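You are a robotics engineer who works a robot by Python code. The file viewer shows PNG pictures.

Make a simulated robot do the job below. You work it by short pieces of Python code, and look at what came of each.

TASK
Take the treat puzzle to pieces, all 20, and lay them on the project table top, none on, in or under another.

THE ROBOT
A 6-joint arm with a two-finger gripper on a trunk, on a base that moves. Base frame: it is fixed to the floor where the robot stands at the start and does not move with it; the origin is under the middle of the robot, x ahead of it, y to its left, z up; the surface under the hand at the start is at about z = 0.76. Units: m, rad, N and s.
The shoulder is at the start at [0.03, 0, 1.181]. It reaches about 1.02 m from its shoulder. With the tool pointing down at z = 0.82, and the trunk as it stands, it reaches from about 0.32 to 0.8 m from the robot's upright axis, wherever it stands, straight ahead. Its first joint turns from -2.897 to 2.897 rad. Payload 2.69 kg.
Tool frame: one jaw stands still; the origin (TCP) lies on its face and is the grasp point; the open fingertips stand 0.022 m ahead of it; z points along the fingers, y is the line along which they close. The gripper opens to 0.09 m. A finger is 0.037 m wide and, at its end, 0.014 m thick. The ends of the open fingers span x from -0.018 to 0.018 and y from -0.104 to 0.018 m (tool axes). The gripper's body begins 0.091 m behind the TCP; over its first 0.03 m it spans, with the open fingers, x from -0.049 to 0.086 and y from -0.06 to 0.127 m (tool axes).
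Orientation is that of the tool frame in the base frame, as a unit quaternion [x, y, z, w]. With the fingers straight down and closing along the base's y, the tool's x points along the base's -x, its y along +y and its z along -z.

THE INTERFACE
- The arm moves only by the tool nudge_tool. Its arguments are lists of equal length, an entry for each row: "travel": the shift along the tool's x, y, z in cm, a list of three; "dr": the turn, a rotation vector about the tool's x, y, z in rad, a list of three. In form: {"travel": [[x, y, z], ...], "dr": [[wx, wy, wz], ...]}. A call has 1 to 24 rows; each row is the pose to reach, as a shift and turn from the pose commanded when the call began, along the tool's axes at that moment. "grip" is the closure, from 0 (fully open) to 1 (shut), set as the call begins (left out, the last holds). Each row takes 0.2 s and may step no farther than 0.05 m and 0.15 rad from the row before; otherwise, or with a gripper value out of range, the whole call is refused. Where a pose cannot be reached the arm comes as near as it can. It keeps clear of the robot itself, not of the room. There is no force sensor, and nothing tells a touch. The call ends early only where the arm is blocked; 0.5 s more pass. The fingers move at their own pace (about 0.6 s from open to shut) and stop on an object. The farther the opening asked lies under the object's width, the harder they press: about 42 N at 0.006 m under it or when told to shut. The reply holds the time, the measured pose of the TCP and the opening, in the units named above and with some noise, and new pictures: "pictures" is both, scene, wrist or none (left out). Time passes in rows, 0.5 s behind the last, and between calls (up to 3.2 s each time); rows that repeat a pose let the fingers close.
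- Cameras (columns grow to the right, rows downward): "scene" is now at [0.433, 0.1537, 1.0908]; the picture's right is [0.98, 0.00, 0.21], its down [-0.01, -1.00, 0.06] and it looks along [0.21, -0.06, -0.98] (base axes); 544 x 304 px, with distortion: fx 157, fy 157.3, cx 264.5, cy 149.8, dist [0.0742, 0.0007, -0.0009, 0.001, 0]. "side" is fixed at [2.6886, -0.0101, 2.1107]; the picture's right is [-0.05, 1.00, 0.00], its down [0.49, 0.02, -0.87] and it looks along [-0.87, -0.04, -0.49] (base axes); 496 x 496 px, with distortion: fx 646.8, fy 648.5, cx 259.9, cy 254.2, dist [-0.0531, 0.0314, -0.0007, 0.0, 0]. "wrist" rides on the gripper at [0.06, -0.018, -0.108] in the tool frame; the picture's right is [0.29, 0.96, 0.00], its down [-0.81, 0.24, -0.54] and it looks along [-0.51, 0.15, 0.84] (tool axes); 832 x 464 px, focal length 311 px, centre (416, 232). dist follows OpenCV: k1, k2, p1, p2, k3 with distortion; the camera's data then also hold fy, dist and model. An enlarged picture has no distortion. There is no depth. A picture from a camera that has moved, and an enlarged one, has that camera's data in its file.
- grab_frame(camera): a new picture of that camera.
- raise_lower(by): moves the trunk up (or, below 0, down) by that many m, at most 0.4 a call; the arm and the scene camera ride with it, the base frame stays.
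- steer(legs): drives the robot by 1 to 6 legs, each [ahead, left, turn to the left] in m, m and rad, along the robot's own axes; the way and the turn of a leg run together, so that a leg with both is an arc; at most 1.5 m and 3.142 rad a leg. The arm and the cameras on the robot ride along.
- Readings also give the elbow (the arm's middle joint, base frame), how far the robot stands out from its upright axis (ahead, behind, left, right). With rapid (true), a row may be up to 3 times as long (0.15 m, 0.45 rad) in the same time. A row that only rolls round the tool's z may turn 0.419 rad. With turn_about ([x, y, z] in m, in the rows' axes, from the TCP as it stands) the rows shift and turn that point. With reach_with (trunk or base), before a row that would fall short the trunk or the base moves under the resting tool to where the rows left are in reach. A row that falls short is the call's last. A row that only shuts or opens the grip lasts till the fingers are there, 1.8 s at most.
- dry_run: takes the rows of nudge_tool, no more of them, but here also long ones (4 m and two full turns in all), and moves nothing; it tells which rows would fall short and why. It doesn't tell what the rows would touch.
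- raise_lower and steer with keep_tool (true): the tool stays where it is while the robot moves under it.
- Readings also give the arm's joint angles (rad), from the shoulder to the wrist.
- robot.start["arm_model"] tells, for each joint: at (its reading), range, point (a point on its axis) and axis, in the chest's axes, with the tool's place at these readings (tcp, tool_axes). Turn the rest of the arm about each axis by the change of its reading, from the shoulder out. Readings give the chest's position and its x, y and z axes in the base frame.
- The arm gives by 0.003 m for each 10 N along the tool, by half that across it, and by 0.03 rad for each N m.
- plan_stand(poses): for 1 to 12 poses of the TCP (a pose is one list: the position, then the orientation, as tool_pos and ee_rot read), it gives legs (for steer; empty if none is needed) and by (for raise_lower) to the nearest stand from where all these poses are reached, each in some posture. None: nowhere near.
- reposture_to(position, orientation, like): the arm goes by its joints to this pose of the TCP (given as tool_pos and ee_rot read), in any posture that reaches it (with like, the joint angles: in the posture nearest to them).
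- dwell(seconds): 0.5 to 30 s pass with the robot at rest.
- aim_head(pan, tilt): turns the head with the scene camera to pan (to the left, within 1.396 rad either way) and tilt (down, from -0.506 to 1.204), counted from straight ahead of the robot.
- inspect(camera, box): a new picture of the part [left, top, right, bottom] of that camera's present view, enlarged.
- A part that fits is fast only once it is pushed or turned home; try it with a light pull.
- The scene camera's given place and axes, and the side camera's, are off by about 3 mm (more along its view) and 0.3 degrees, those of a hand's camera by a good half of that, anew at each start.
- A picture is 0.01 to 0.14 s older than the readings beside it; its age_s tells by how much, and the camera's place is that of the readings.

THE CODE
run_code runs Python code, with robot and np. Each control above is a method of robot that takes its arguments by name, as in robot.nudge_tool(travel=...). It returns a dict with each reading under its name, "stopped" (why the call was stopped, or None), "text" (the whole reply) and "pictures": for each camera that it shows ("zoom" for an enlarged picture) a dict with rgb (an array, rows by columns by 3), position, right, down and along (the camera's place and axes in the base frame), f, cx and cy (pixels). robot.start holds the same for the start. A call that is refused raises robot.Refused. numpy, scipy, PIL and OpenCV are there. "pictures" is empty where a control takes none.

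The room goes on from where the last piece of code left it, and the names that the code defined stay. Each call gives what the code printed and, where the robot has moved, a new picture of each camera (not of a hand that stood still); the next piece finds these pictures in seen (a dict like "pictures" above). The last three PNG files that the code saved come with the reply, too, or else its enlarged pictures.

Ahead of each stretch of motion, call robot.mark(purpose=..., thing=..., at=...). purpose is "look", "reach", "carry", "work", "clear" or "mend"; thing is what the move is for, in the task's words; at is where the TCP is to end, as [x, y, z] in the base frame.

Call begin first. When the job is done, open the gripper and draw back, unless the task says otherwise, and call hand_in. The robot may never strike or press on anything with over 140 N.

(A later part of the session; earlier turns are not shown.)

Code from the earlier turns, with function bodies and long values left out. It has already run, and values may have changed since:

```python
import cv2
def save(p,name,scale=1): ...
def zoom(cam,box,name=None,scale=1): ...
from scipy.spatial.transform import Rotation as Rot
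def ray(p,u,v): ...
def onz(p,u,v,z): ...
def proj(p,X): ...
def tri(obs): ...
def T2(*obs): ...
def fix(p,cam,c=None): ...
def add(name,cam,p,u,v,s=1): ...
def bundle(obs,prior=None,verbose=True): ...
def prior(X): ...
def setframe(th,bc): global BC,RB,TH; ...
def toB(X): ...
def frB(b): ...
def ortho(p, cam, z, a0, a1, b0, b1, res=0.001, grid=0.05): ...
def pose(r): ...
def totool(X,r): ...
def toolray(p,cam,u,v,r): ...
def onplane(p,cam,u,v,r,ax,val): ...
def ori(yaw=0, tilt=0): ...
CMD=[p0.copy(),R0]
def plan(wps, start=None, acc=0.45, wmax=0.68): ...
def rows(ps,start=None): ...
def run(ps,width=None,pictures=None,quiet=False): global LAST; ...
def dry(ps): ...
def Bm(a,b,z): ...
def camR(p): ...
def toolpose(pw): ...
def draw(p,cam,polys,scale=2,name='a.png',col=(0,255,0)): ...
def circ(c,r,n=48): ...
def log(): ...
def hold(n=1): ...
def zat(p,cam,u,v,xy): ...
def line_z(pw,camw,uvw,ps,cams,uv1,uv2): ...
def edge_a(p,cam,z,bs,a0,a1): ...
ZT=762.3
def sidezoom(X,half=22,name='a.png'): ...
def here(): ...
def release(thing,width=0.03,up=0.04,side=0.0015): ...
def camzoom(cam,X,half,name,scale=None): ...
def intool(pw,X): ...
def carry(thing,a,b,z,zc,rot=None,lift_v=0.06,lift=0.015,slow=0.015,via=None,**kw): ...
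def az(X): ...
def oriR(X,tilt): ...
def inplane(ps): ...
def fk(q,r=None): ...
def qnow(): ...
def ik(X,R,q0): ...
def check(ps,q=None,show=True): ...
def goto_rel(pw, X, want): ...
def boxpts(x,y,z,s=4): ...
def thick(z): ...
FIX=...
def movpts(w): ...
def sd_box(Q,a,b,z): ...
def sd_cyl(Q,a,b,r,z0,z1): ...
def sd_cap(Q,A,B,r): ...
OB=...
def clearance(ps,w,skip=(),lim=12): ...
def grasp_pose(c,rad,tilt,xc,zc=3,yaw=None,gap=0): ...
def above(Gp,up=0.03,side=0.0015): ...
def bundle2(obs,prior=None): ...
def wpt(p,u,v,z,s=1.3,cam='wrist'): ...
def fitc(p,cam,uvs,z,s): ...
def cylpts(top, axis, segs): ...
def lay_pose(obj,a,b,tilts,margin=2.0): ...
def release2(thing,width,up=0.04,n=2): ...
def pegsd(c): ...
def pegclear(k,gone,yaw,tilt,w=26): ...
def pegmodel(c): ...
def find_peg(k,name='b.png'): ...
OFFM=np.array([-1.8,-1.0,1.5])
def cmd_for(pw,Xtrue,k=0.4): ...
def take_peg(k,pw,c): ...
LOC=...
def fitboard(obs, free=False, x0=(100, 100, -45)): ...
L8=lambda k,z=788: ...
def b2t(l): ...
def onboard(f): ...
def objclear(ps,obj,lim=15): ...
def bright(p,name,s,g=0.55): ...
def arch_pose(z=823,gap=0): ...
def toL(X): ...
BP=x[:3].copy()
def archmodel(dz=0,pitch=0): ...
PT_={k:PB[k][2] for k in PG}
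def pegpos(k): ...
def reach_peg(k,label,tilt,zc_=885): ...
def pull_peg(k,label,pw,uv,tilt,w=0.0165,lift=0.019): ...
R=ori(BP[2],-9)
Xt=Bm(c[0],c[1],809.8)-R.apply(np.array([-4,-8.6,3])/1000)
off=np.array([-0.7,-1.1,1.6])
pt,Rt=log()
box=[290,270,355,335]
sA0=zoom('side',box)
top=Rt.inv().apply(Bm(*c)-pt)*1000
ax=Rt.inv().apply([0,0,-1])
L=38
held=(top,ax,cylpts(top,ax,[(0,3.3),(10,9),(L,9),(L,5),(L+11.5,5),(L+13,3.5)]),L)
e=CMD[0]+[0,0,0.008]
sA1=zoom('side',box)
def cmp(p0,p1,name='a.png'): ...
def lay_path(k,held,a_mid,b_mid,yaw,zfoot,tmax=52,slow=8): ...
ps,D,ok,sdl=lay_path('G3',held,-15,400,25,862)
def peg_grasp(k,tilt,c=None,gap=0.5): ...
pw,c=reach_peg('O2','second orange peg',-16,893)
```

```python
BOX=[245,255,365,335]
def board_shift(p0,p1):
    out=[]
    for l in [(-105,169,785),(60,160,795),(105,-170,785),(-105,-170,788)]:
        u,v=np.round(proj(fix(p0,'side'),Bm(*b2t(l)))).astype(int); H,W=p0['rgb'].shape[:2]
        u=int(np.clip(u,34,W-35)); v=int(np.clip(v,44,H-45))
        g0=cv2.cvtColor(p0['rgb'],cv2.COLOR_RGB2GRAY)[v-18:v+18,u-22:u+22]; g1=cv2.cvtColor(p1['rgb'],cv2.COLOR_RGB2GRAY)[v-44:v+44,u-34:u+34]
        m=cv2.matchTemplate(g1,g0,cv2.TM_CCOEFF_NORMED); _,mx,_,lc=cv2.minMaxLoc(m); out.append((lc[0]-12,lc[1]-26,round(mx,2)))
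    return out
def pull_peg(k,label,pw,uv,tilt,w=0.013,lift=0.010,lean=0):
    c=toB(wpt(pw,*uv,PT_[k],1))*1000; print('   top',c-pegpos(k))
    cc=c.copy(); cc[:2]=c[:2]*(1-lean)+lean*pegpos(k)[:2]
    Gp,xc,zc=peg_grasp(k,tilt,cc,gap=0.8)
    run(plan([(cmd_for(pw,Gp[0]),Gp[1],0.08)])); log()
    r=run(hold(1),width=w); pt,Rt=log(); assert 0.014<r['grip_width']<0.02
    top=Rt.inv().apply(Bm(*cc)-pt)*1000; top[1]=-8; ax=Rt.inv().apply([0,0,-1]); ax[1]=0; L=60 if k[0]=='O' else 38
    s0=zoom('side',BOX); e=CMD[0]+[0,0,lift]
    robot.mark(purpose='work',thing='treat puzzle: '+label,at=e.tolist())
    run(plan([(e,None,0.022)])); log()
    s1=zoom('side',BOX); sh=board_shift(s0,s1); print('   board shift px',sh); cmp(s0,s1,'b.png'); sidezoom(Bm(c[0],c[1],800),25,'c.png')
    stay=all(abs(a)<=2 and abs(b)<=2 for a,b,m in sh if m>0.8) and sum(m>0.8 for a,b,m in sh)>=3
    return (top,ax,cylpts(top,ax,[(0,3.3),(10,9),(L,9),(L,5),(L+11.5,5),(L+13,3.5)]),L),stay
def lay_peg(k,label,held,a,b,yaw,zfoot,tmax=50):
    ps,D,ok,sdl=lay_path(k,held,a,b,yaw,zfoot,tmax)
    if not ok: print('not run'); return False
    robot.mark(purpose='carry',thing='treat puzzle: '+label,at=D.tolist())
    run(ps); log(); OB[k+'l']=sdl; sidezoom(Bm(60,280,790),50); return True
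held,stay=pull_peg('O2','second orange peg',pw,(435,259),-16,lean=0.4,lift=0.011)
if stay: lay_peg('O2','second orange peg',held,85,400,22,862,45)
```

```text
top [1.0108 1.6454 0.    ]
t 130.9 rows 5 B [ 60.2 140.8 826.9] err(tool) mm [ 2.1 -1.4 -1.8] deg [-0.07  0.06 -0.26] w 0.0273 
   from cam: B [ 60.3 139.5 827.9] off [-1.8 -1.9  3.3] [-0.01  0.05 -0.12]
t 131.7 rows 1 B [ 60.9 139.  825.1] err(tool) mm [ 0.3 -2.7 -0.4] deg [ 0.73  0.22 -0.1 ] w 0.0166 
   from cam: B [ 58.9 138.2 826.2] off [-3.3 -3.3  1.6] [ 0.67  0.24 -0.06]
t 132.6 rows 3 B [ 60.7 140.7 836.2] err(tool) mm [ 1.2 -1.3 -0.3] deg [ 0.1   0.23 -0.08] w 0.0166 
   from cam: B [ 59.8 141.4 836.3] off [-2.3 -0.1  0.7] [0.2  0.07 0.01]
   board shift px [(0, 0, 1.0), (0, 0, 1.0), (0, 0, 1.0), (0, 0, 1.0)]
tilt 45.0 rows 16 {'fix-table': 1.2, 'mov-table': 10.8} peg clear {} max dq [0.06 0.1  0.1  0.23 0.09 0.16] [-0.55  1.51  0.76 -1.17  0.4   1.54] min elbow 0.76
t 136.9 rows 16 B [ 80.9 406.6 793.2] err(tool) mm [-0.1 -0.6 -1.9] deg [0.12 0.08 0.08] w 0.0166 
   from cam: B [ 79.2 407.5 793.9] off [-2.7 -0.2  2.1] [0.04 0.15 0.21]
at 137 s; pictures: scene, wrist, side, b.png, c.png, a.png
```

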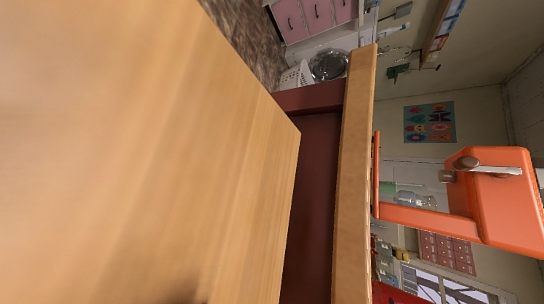

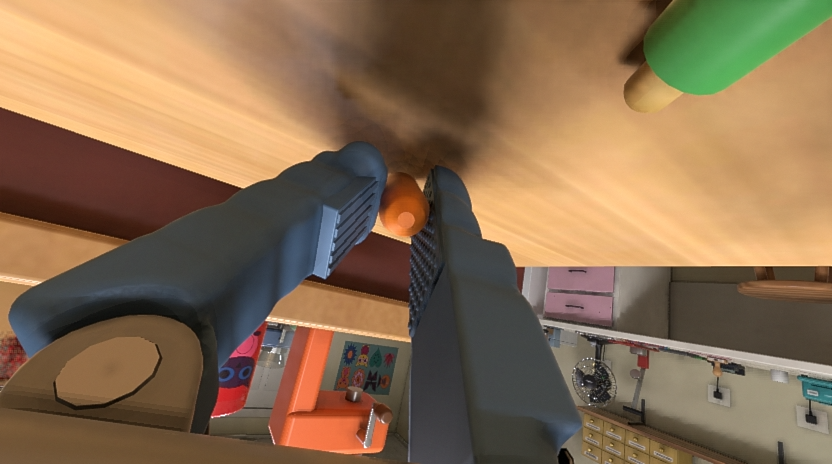

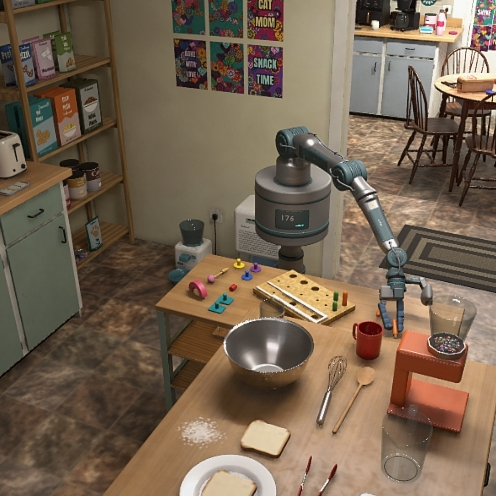

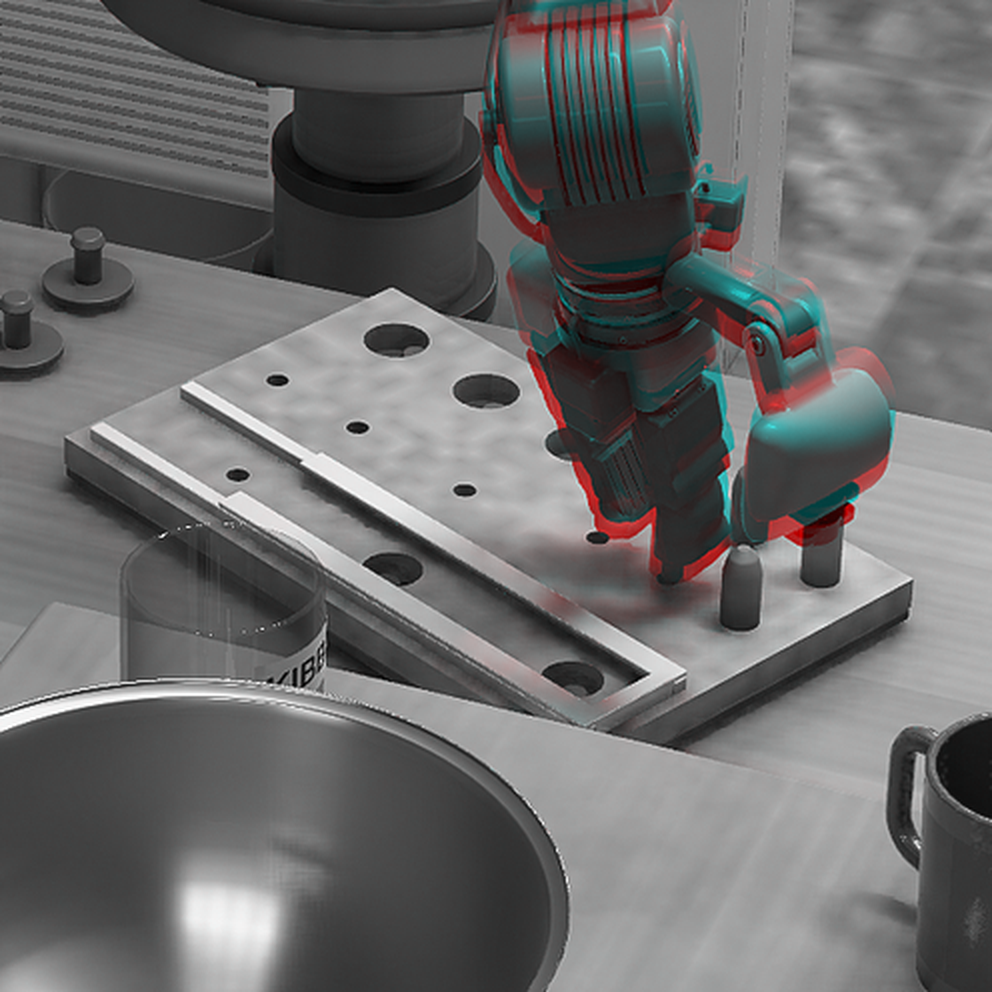

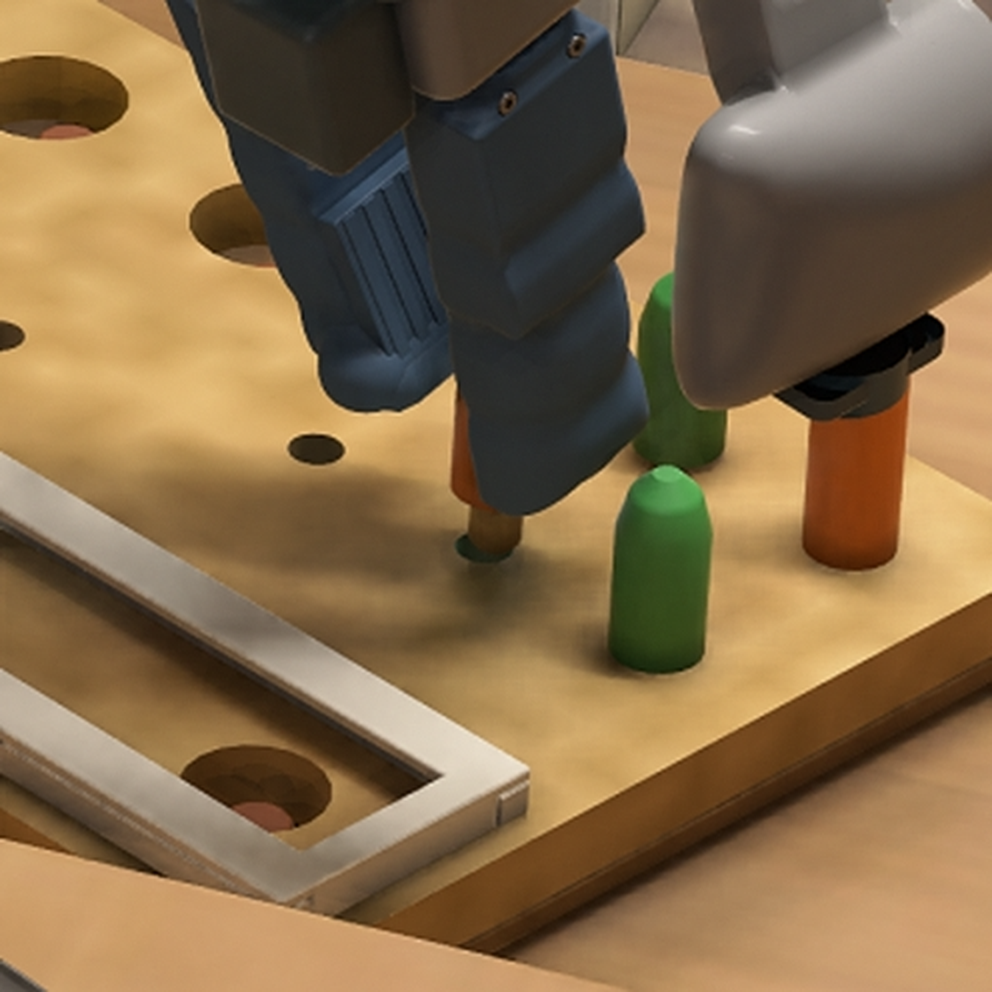

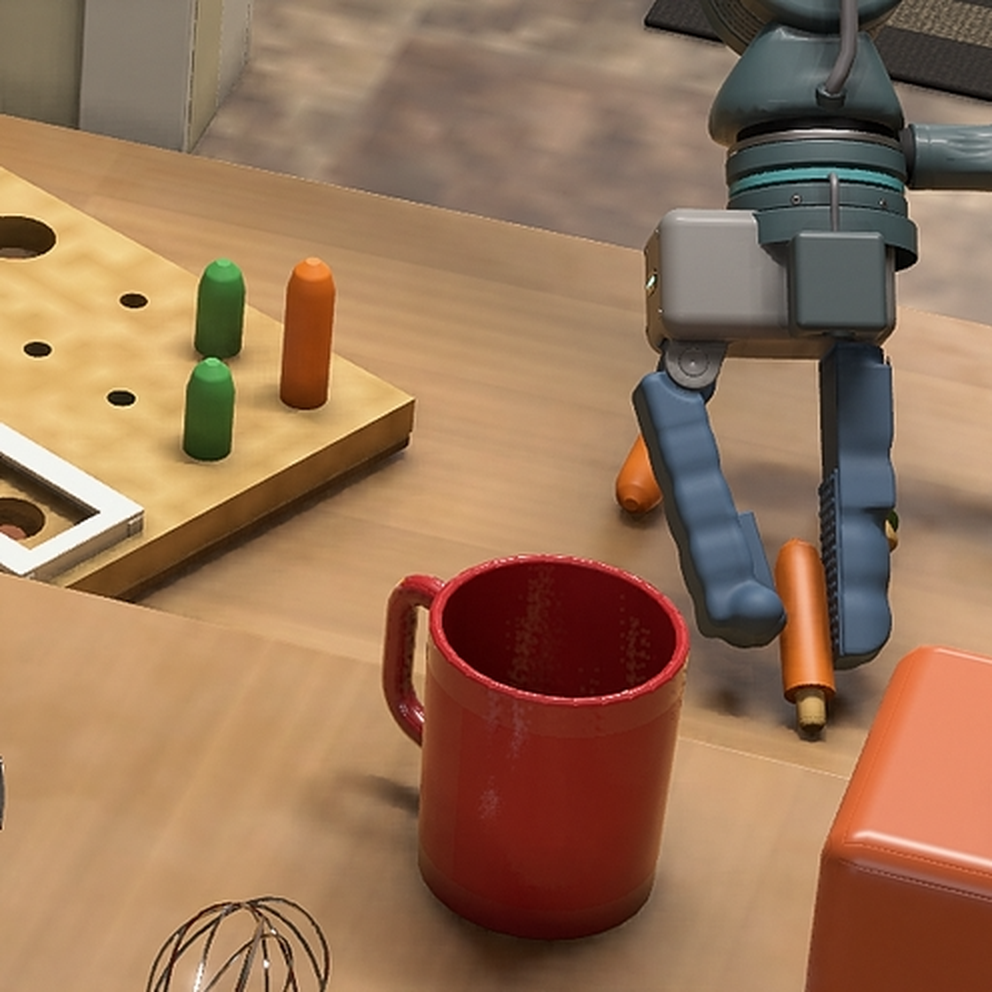

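```python
save(release2('treat puzzle: second orange peg',0.025,n=3),'c.png')
pw,c=reach_peg('G2','second green peg',-12,890)
sz=sidezoom(Bm(60,280,790),50)
```

```text
t 139.1 rows 7 B [ 79.6 406.9 833.6] err(tool) mm [ 0.4 -1.8 -3. ] deg [-0.03  0.23  0.02] w 0.0257 
{} max dq [0.05 0.07 0.06 0.23 0.07 0.15] [-0.21  1.12  1.22  0.23  0.92  0.87] at grip {'fix-board': 1.3, 'fix-O1': 8.2}
t 142.8 rows 13 B [  8.8 165.4 861. ] err(tool) mm [ 1.4 -1.4 -2.8] deg [-0.35 -0.24  0.26] w 0.0262 
   from cam: B [  8.2 164.9 861.5] off [-1.9 -1.4  3.5] [-0.28 -0.27  0.18]
   peg G2 moved by [0.85 0.2 ]
at 143 s; pictures: scene, wrist, side, c.png, b.png, a.png
```

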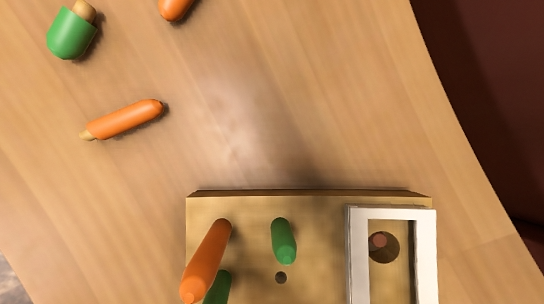

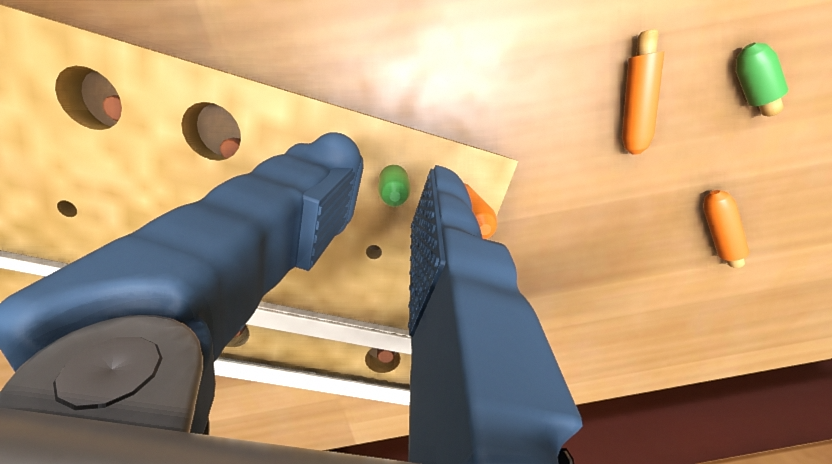

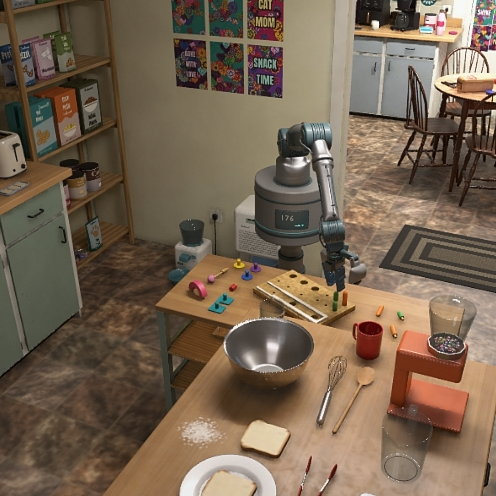

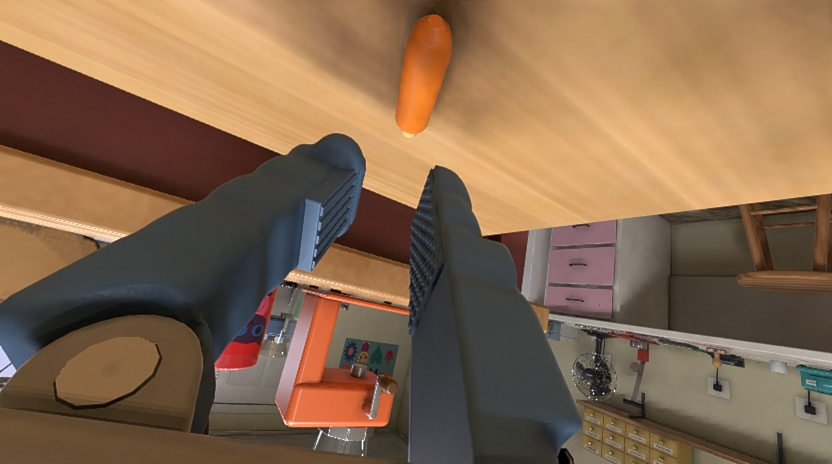

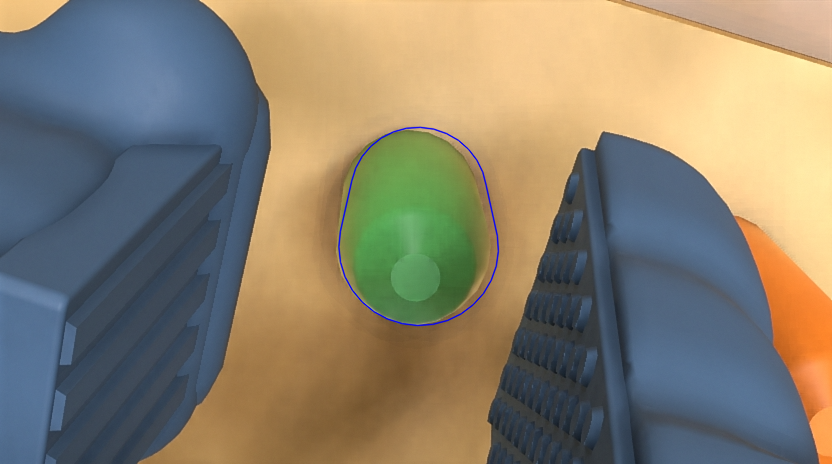

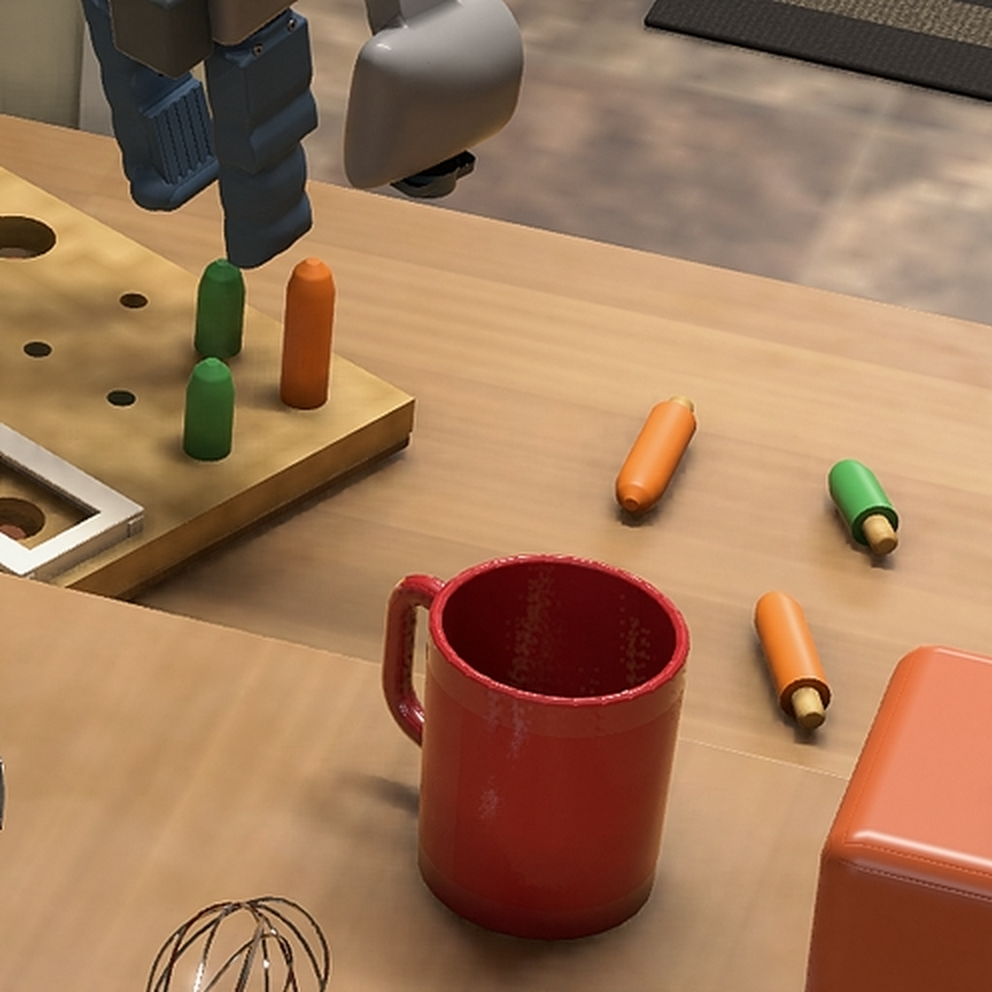

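```python
held,stay=pull_peg('G2','second green peg',pw,(416,277),-12,lift=0.011)
if stay: lay_peg('G2','second green peg',held,85,315,15,862,45)
```

```text
top [ 1.4316 -0.2263  0.    ]
t 143.9 rows 4 B [ 10.4 164.2 813.9] err(tool) mm [ 0.6 -0.7 -1.6] deg [-0.2  -0.18  0.28] w 0.0262 
   from cam: B [  9.2 163.2 814.5] off [-1.7 -1.5  2.3] [-0.02 -0.11  0.32]
t 144.7 rows 1 B [  9.4 164.  814.9] err(tool) mm [ 1.6 -1.3 -2.4] deg [ 0.11 -0.32  0.31] w 0.0162 
   from cam: B [  9.5 163.4 814.8] off [-1.5 -1.3  2.5] [ 0.22 -0.11  0.27]
t 145.7 rows 3 B [  8.7 163.3 823.3] err(tool) mm [ 1.4 -2.3  0.3] deg [ 0.14 -0.32  0.06] w 0.0162 
   from cam: B [  8.5 161.4 821.7] off [-2.5 -3.3 -1.5] [ 0.21 -0.3   0.16]
   board shift px [(0, -7, 0.97), (0, -1, 0.96), (0, 1, 0.97), (0, -7, 0.97)]
at 146 s; pictures: scene, wrist, side, b.png, c.png
```

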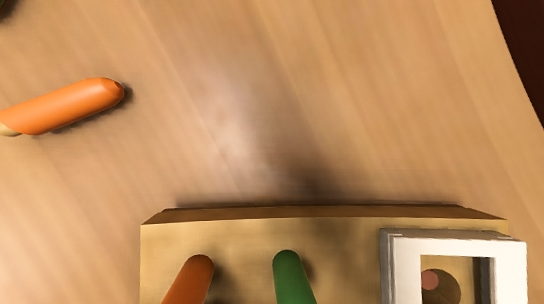

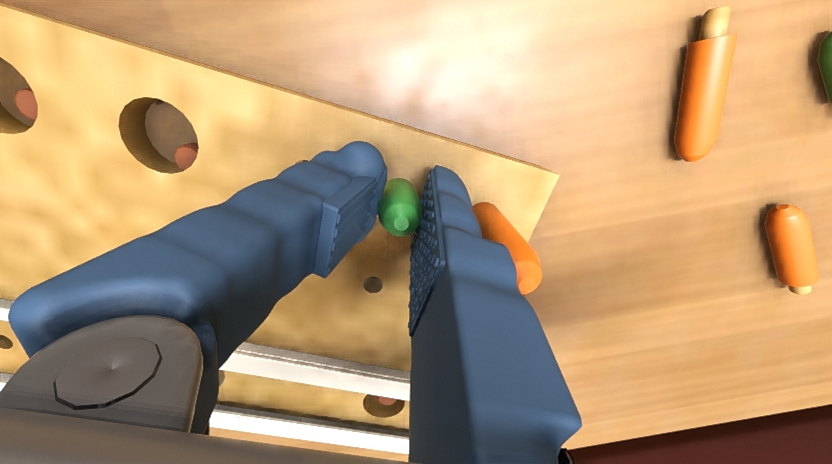

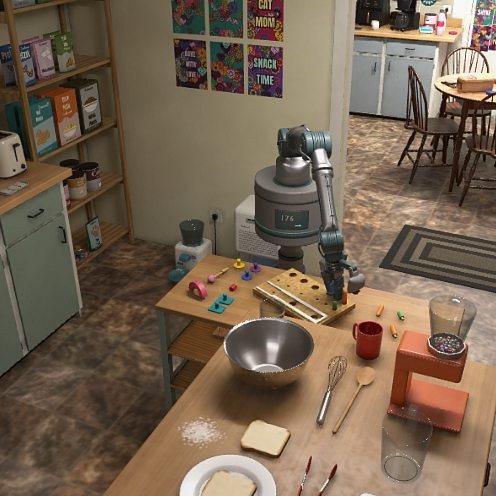

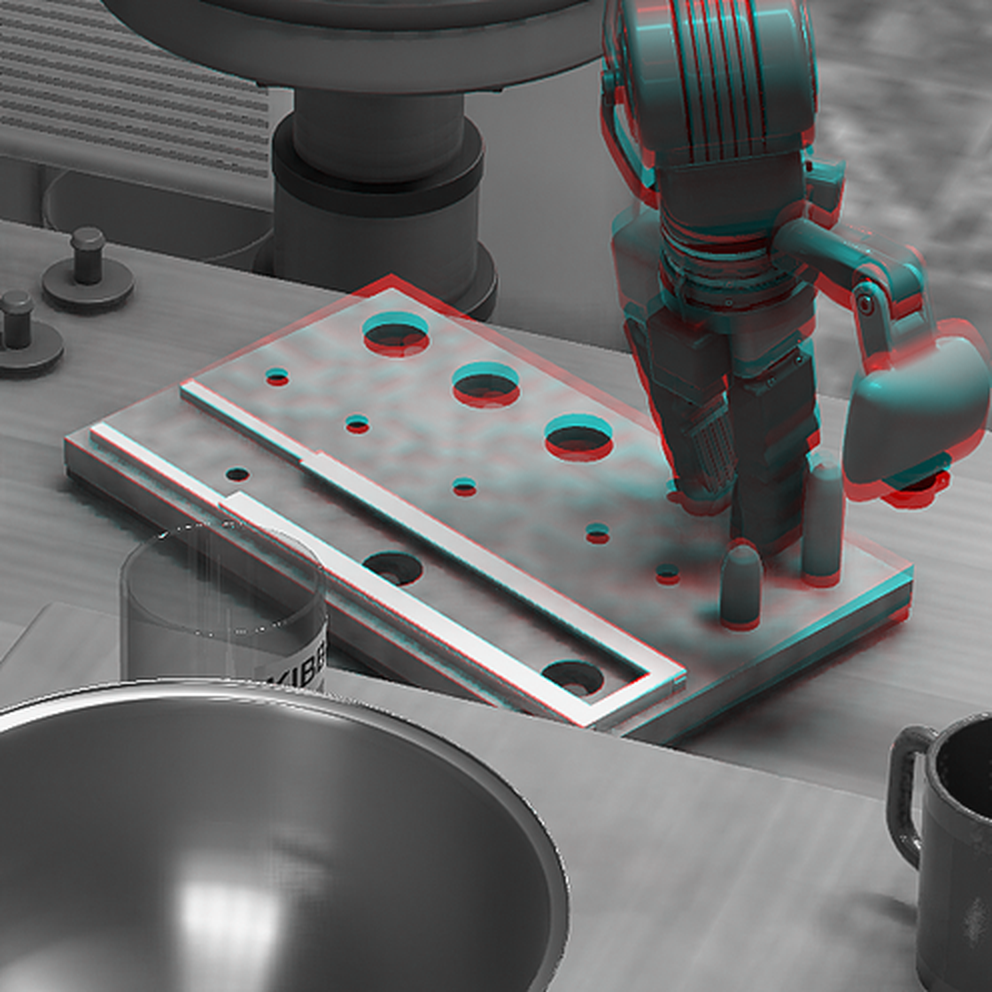

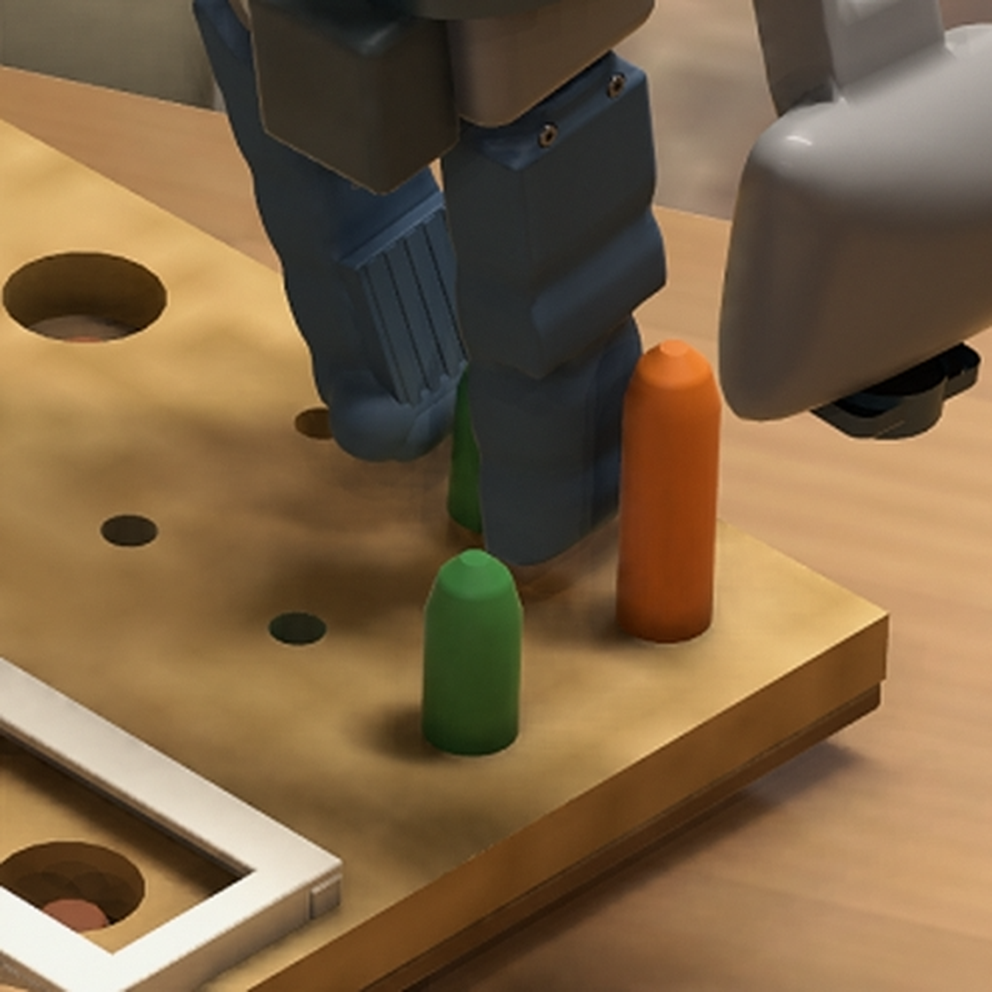

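```python
top,ax,obj,L=held
def twisted(ang,dz=0,base=None):
    X,R=base or CMD; axp=X+R.apply((top+ax*20)/1000); Q=Rot.from_euler('z',ang,degrees=True)
    return axp+Q.apply(X-axp)+[0,0,dz/1000],Q*R
for ang in (-60,-45,-30,-20,-10,0,10,20,30,45,60):
    X,R=twisted(ang,-8); print(ang,clearance([(X,R)],17,skip=['G2','board'],lim=15),np.round(ik(*twisted(ang),qnow())[0],2))
```

```text
-60 {'fix-O1': 6.3} [-0.19  1.08  1.43  0.36  0.55  1.75]
-45 {'fix-O1': 2.7} [-0.19  1.11  1.37  0.35  0.64  1.51]
-30 {'fix-O1': 1.4} [-0.19  1.13  1.31  0.32  0.73  1.28]
-20 {'fix-O1': 3.1} [-0.19  1.15  1.27  0.29  0.79  1.14]
-10 {'fix-O1': 4.9} [-0.2   1.17  1.23  0.26  0.84  1.  ]
0 {'fix-O1': 5.7} [-0.21  1.18  1.2   0.23  0.89  0.86]
10 {'fix-O1': 5.2} [-0.22  1.2   1.16  0.2   0.93  0.72]
20 {'fix-O1': 3.4} [-0.23  1.21  1.13  0.16  0.97  0.59]
30 {'fix-O1': 0.2} [-0.24  1.22  1.11  0.12  1.    0.45]
45 {'fix-O1': -2.9} [-0.26  1.22  1.09  0.07  1.02  0.24]
60 {'fix-O1': 2.6} [-0.28  1.22  1.09  0.01  1.03  0.03]
at 146 s; pictures: none, as the robot has not moved
```

```python
import inspect as _i
s_now=zoom('side',BOX,'a.png')
pw=robot.grab_frame(camera='wrist')['pictures']['wrist']; save(pw,'b.png',1.4)
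ps_=robot.grab_frame(camera='scene')['pictures']['scene']; save(ps_,'c.png',2)
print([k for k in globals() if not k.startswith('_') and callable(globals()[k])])
```

```text
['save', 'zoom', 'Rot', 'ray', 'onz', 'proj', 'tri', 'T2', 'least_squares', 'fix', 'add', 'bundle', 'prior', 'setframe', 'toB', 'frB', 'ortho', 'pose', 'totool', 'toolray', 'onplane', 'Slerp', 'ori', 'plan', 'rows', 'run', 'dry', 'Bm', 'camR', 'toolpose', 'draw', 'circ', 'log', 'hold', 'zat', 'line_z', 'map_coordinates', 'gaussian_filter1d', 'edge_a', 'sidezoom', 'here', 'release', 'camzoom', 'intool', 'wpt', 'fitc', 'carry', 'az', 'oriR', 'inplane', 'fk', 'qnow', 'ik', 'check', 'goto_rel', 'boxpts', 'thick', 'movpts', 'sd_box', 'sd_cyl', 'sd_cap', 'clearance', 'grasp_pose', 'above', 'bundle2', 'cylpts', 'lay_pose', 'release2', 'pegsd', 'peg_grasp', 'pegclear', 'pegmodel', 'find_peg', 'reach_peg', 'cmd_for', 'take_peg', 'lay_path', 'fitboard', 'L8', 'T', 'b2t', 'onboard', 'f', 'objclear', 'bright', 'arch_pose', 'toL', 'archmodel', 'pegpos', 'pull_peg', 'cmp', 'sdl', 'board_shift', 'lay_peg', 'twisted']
at 146 s; pictures: a.png, b.png, c.png
```

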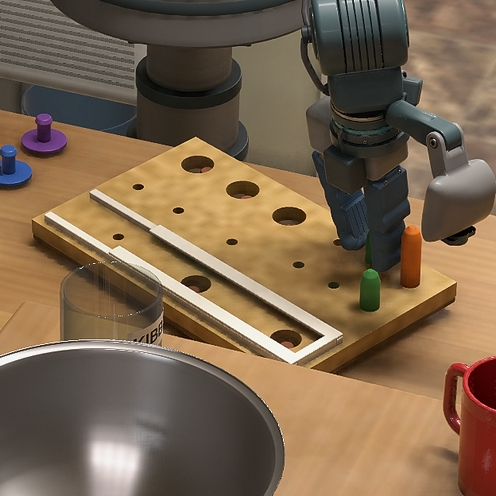

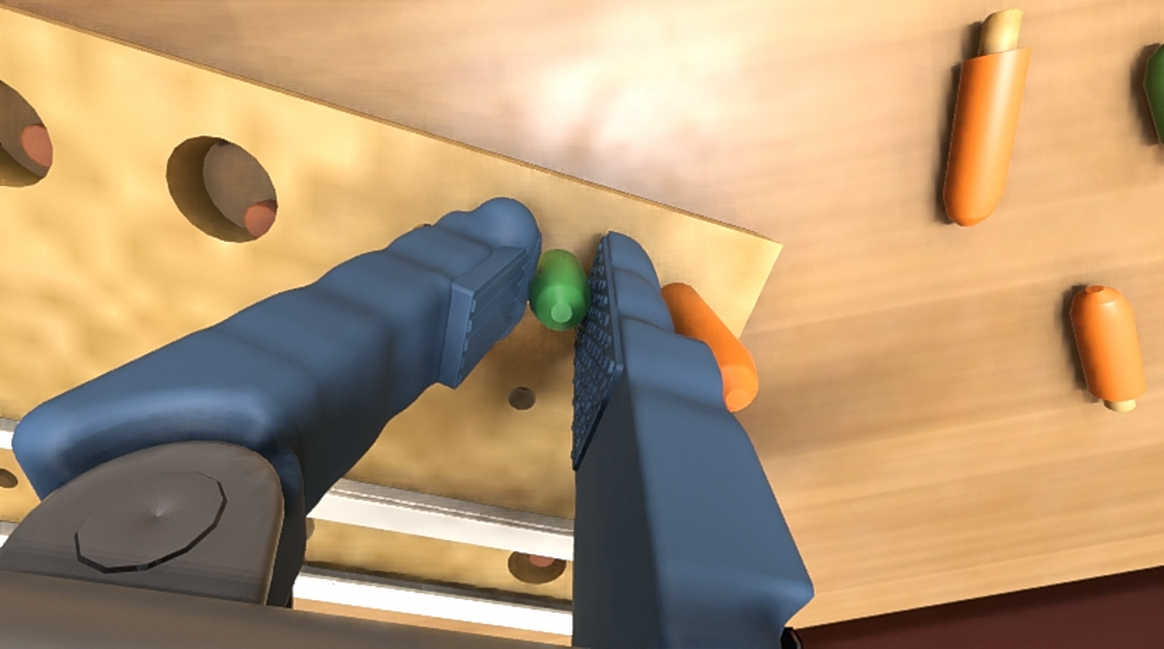

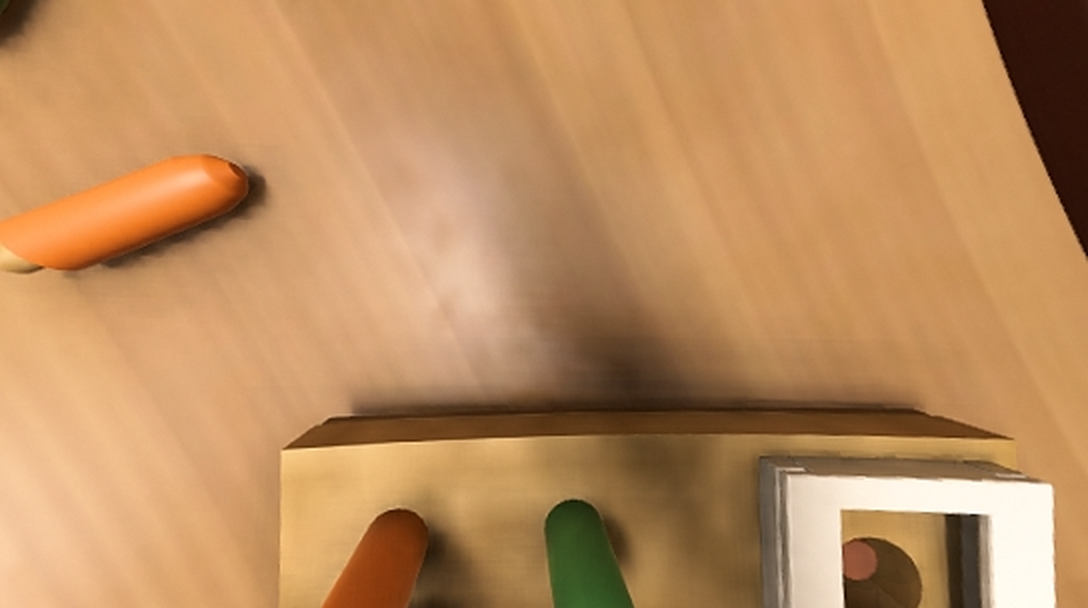

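```python
top,ax=held[0],held[1]
base0=(CMD[0].copy(),CMD[1])
angs=[-6,-13,-18,-13,-5,3,10,14,10,3,-5,-13,-18,-13,-6,0]
ps=[twisted(a,0,base0) for a in angs]
print(clearance(ps,17,skip=['G2'],lim=10))
robot.mark(purpose='work',thing='treat puzzle: second green peg',at=base0[0].tolist())
run(ps); log()
s1=zoom('side',BOX,'a.png'); print(board_shift(s_now,s1)); cmp(s_now,s1,'b.png')
sidezoom(Bm(*pegpos('G2')[:2],800),25,'c.png')
```

```text
{'fix-board': 10.0, 'fix-O1': 3.7}
t 149.2 rows 16 B [  9.4 163.7 825. ] err(tool) mm [ 1.3 -1.6 -1.5] deg [-0.11  0.03  0.29] w 0.0162 
   from cam: B [ 10.1 163.9 826.1] off [-0.8 -0.8  2.8] [-0.02  0.03  0.2 ]
[(1, 8, 0.96), (1, 2, 0.95), (2, -1, 0.97), (2, 7, 0.96)]
at 149 s; pictures: scene, wrist, side, a.png, b.png, c.png
```

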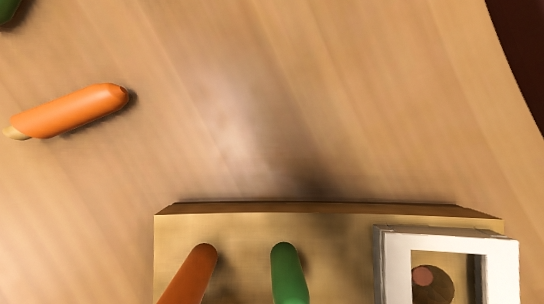

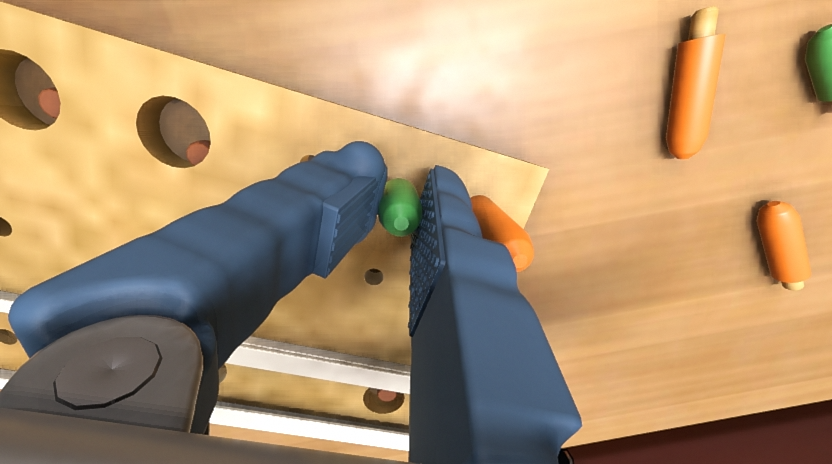

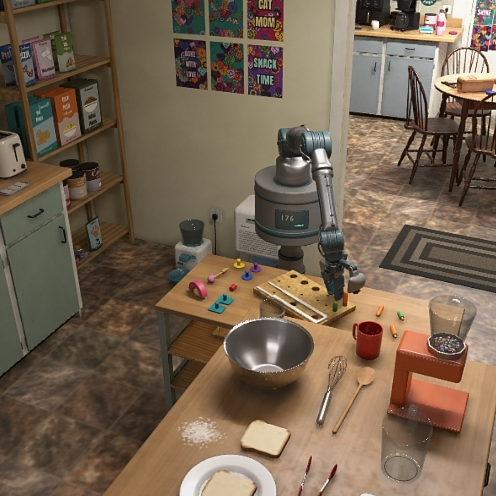

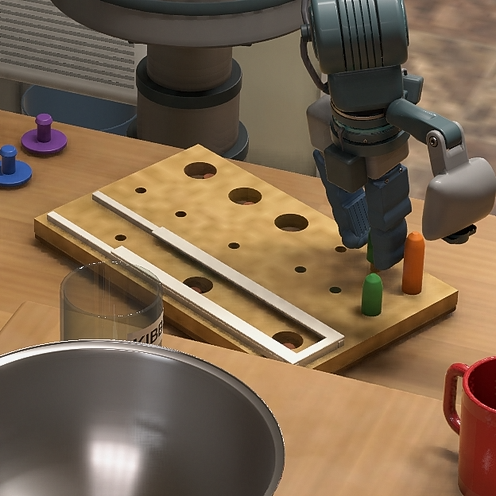

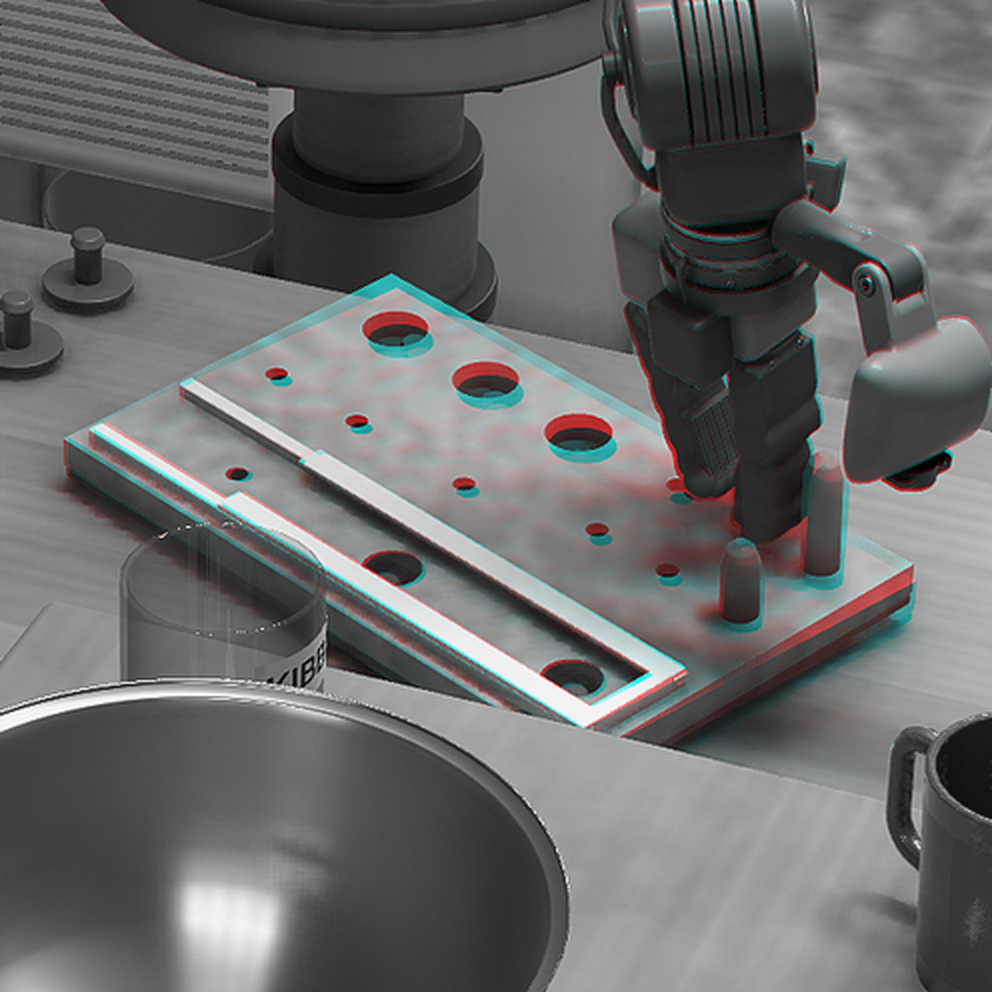

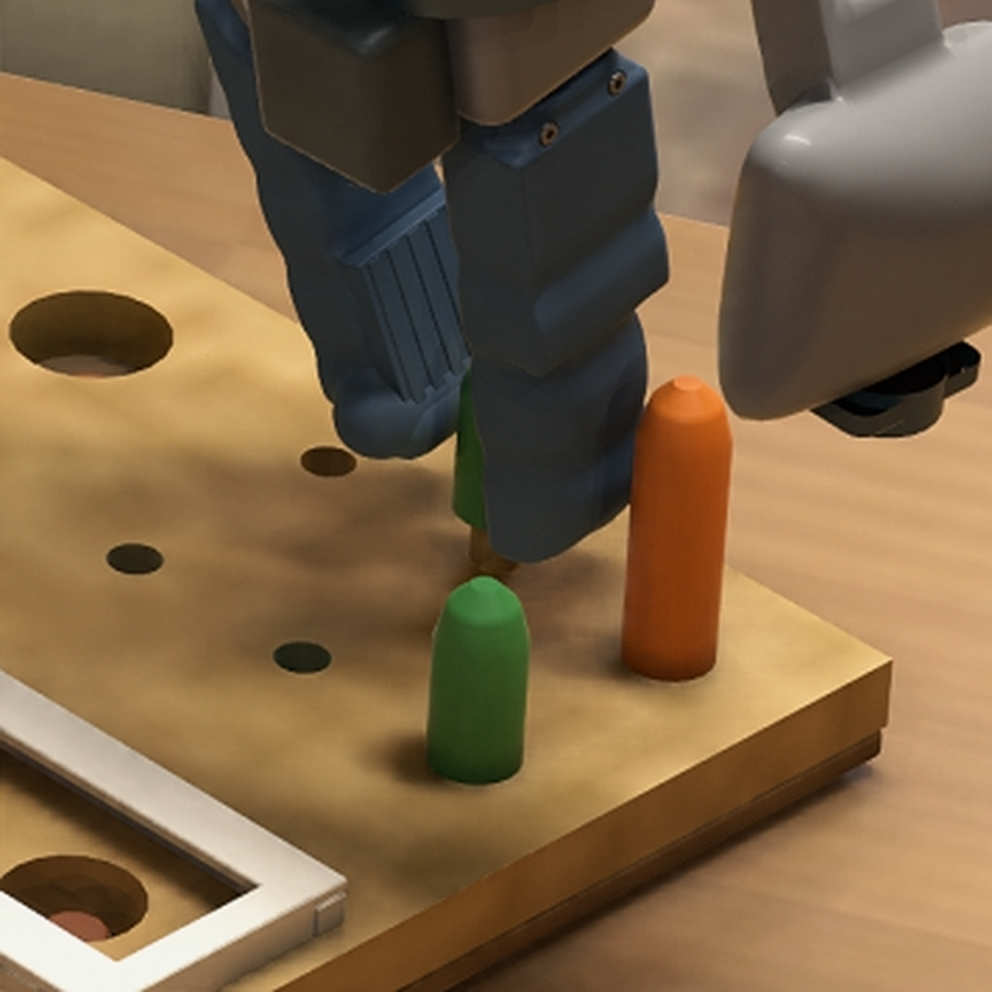

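```python
s_seat=s1
ok=lay_peg('G2','second green peg',held,85,315,15,862,45)
if ok: print(board_shift(s_seat,zoom('side',BOX)))
```

```text
tilt 33.0 rows 14 {'fix-table': 0.5, 'mov-table': 11.2} peg clear {} max dq [0.05 0.09 0.08 0.17 0.08 0.1 ] [-0.46  1.37  0.98 -0.82  0.42  1.27] min elbow 0.98
t 152.9 rows 14 B [ 81.9 322.5 793.4] err(tool) mm [ 0.2 -0.4 -3. ] deg [ 0.17  0.04 -0.21] w 0.0162 
   from cam: B [ 81.4 322.5 792.9] off [-2.1 -0.9  1.9] [ 0.1  -0.05 -0.07]
[(-11, 6, 0.61), (0, 0, 0.97), (0, 0, 0.98), (0, 0, 1.0)]
at 153 s; pictures: scene, wrist, side, a.png
```

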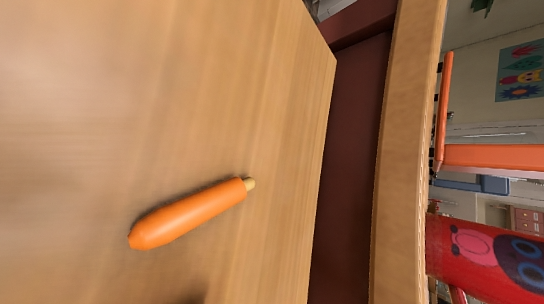

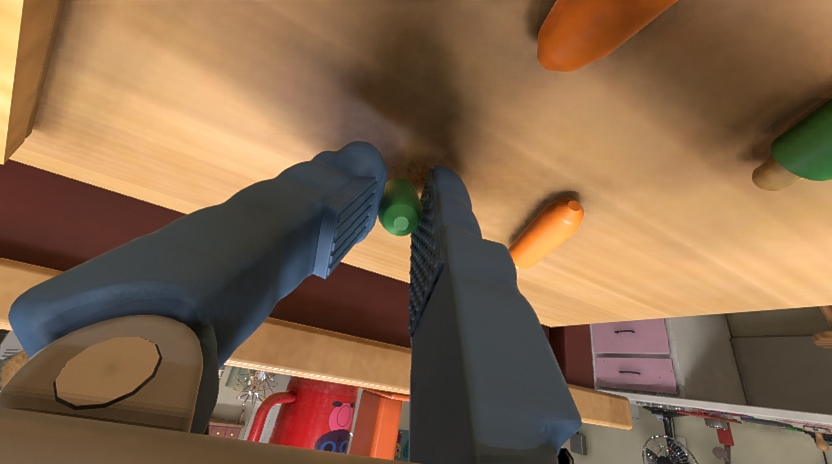

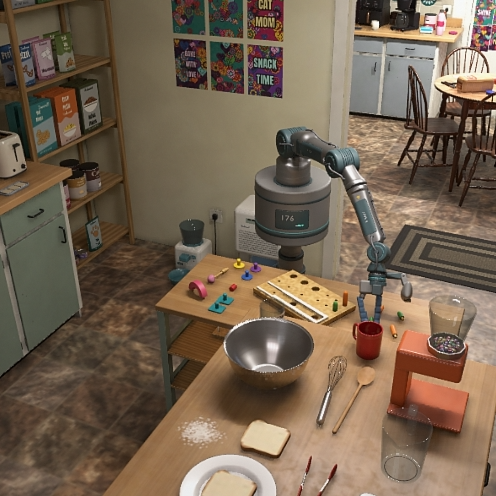

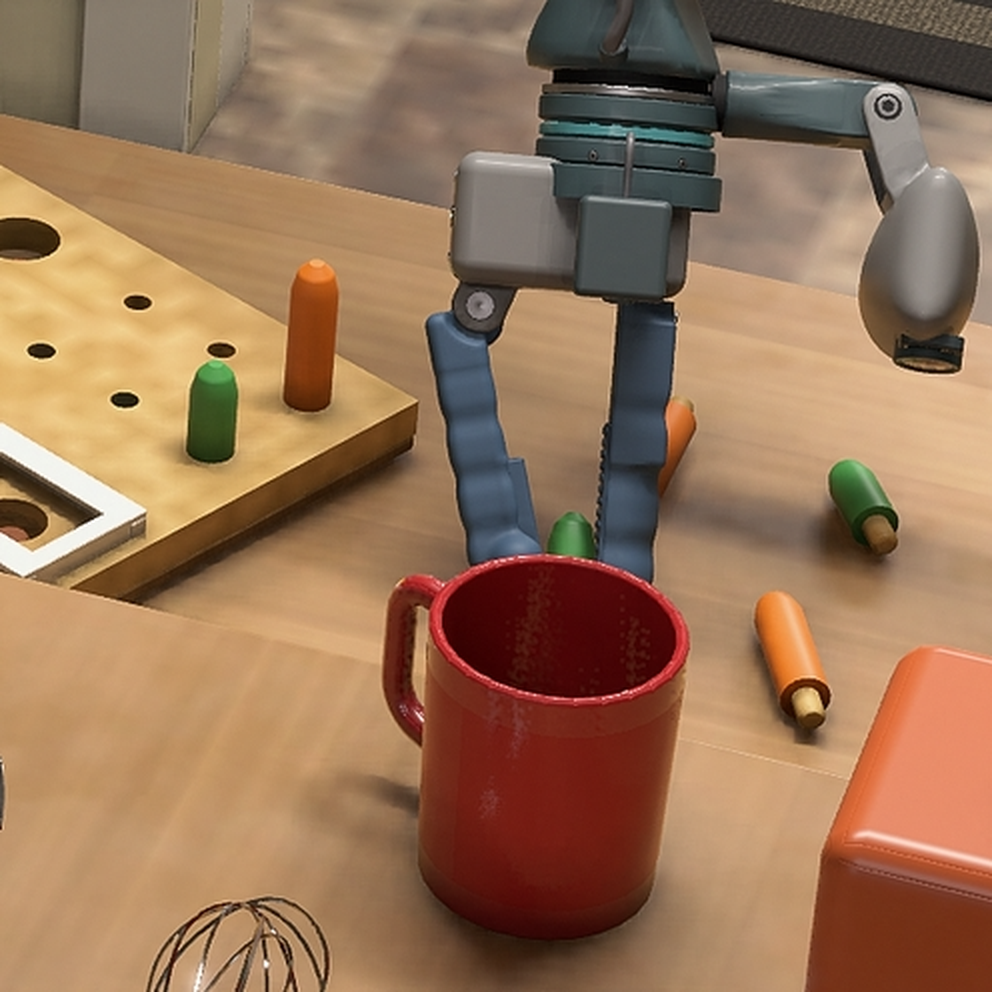

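```python
print(LOC)
pr=release2('treat puzzle: second green peg',0.025,n=3); save(pr,'a.png')
pw,c=reach_peg('O1','last orange peg',-10,895)
```

```text
{'cfr': (105, -170.5), 'cfl': (105, 169), 'cnr': (-105, -170.5), 'cnl': (-105, 169), 'hR': (65.2, -93.5), 'hW': (-4.6, -143), 'wY': (-72.6, -9.3), 'wP': (-72.9, -71.2), 'wB': (-73.1, -132.8), 'wS1': (65.2, 10.9), 'wS2': (65.3, 124.4), 'O1': (np.float64(-74.01904999375131), np.float64(140.64459569695194)), 'O2': (np.float64(-22.100718216890073), np.float64(96.56622144534968)), 'O3': (np.float64(-74.38578621785166), np.float64(52.88666532739626)), 'G1': (np.float64(-22.1144498935411), np.float64(140.38690381737456)), 'G2': (np.float64(-74.1570613993358), np.float64(96.50710640323764)), 'G3': (np.float64(-22.173054956104206), np.float64(52.66691428962544))}
t 155.1 rows 7 B [ 81.9 324.3 830.7] err(tool) mm [ 1.3 -0.7 -0.5] deg [ 0.17  0.04 -0.21] w 0.0245 
{} max dq [0.04 0.04 0.04 0.2  0.11 0.13] [-0.24  1.17  1.03  0.18  1.03  0.96] at grip {'fix-board': 9.0}
t 157.6 rows 10 B [ 31.  203.2 879.6] err(tool) mm [ 2.5 -1.9 -1. ] deg [ 0.04 -0.28  0.1 ] w 0.0265 
   from cam: B [ 30.9 200.7 879.9] off [-3.  -3.2  1.6] [ 0.05 -0.22  0.12]
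   peg O1 moved by [ 0.2 -0.7]
at 158 s; pictures: scene, wrist, side, a.png, b.png
```

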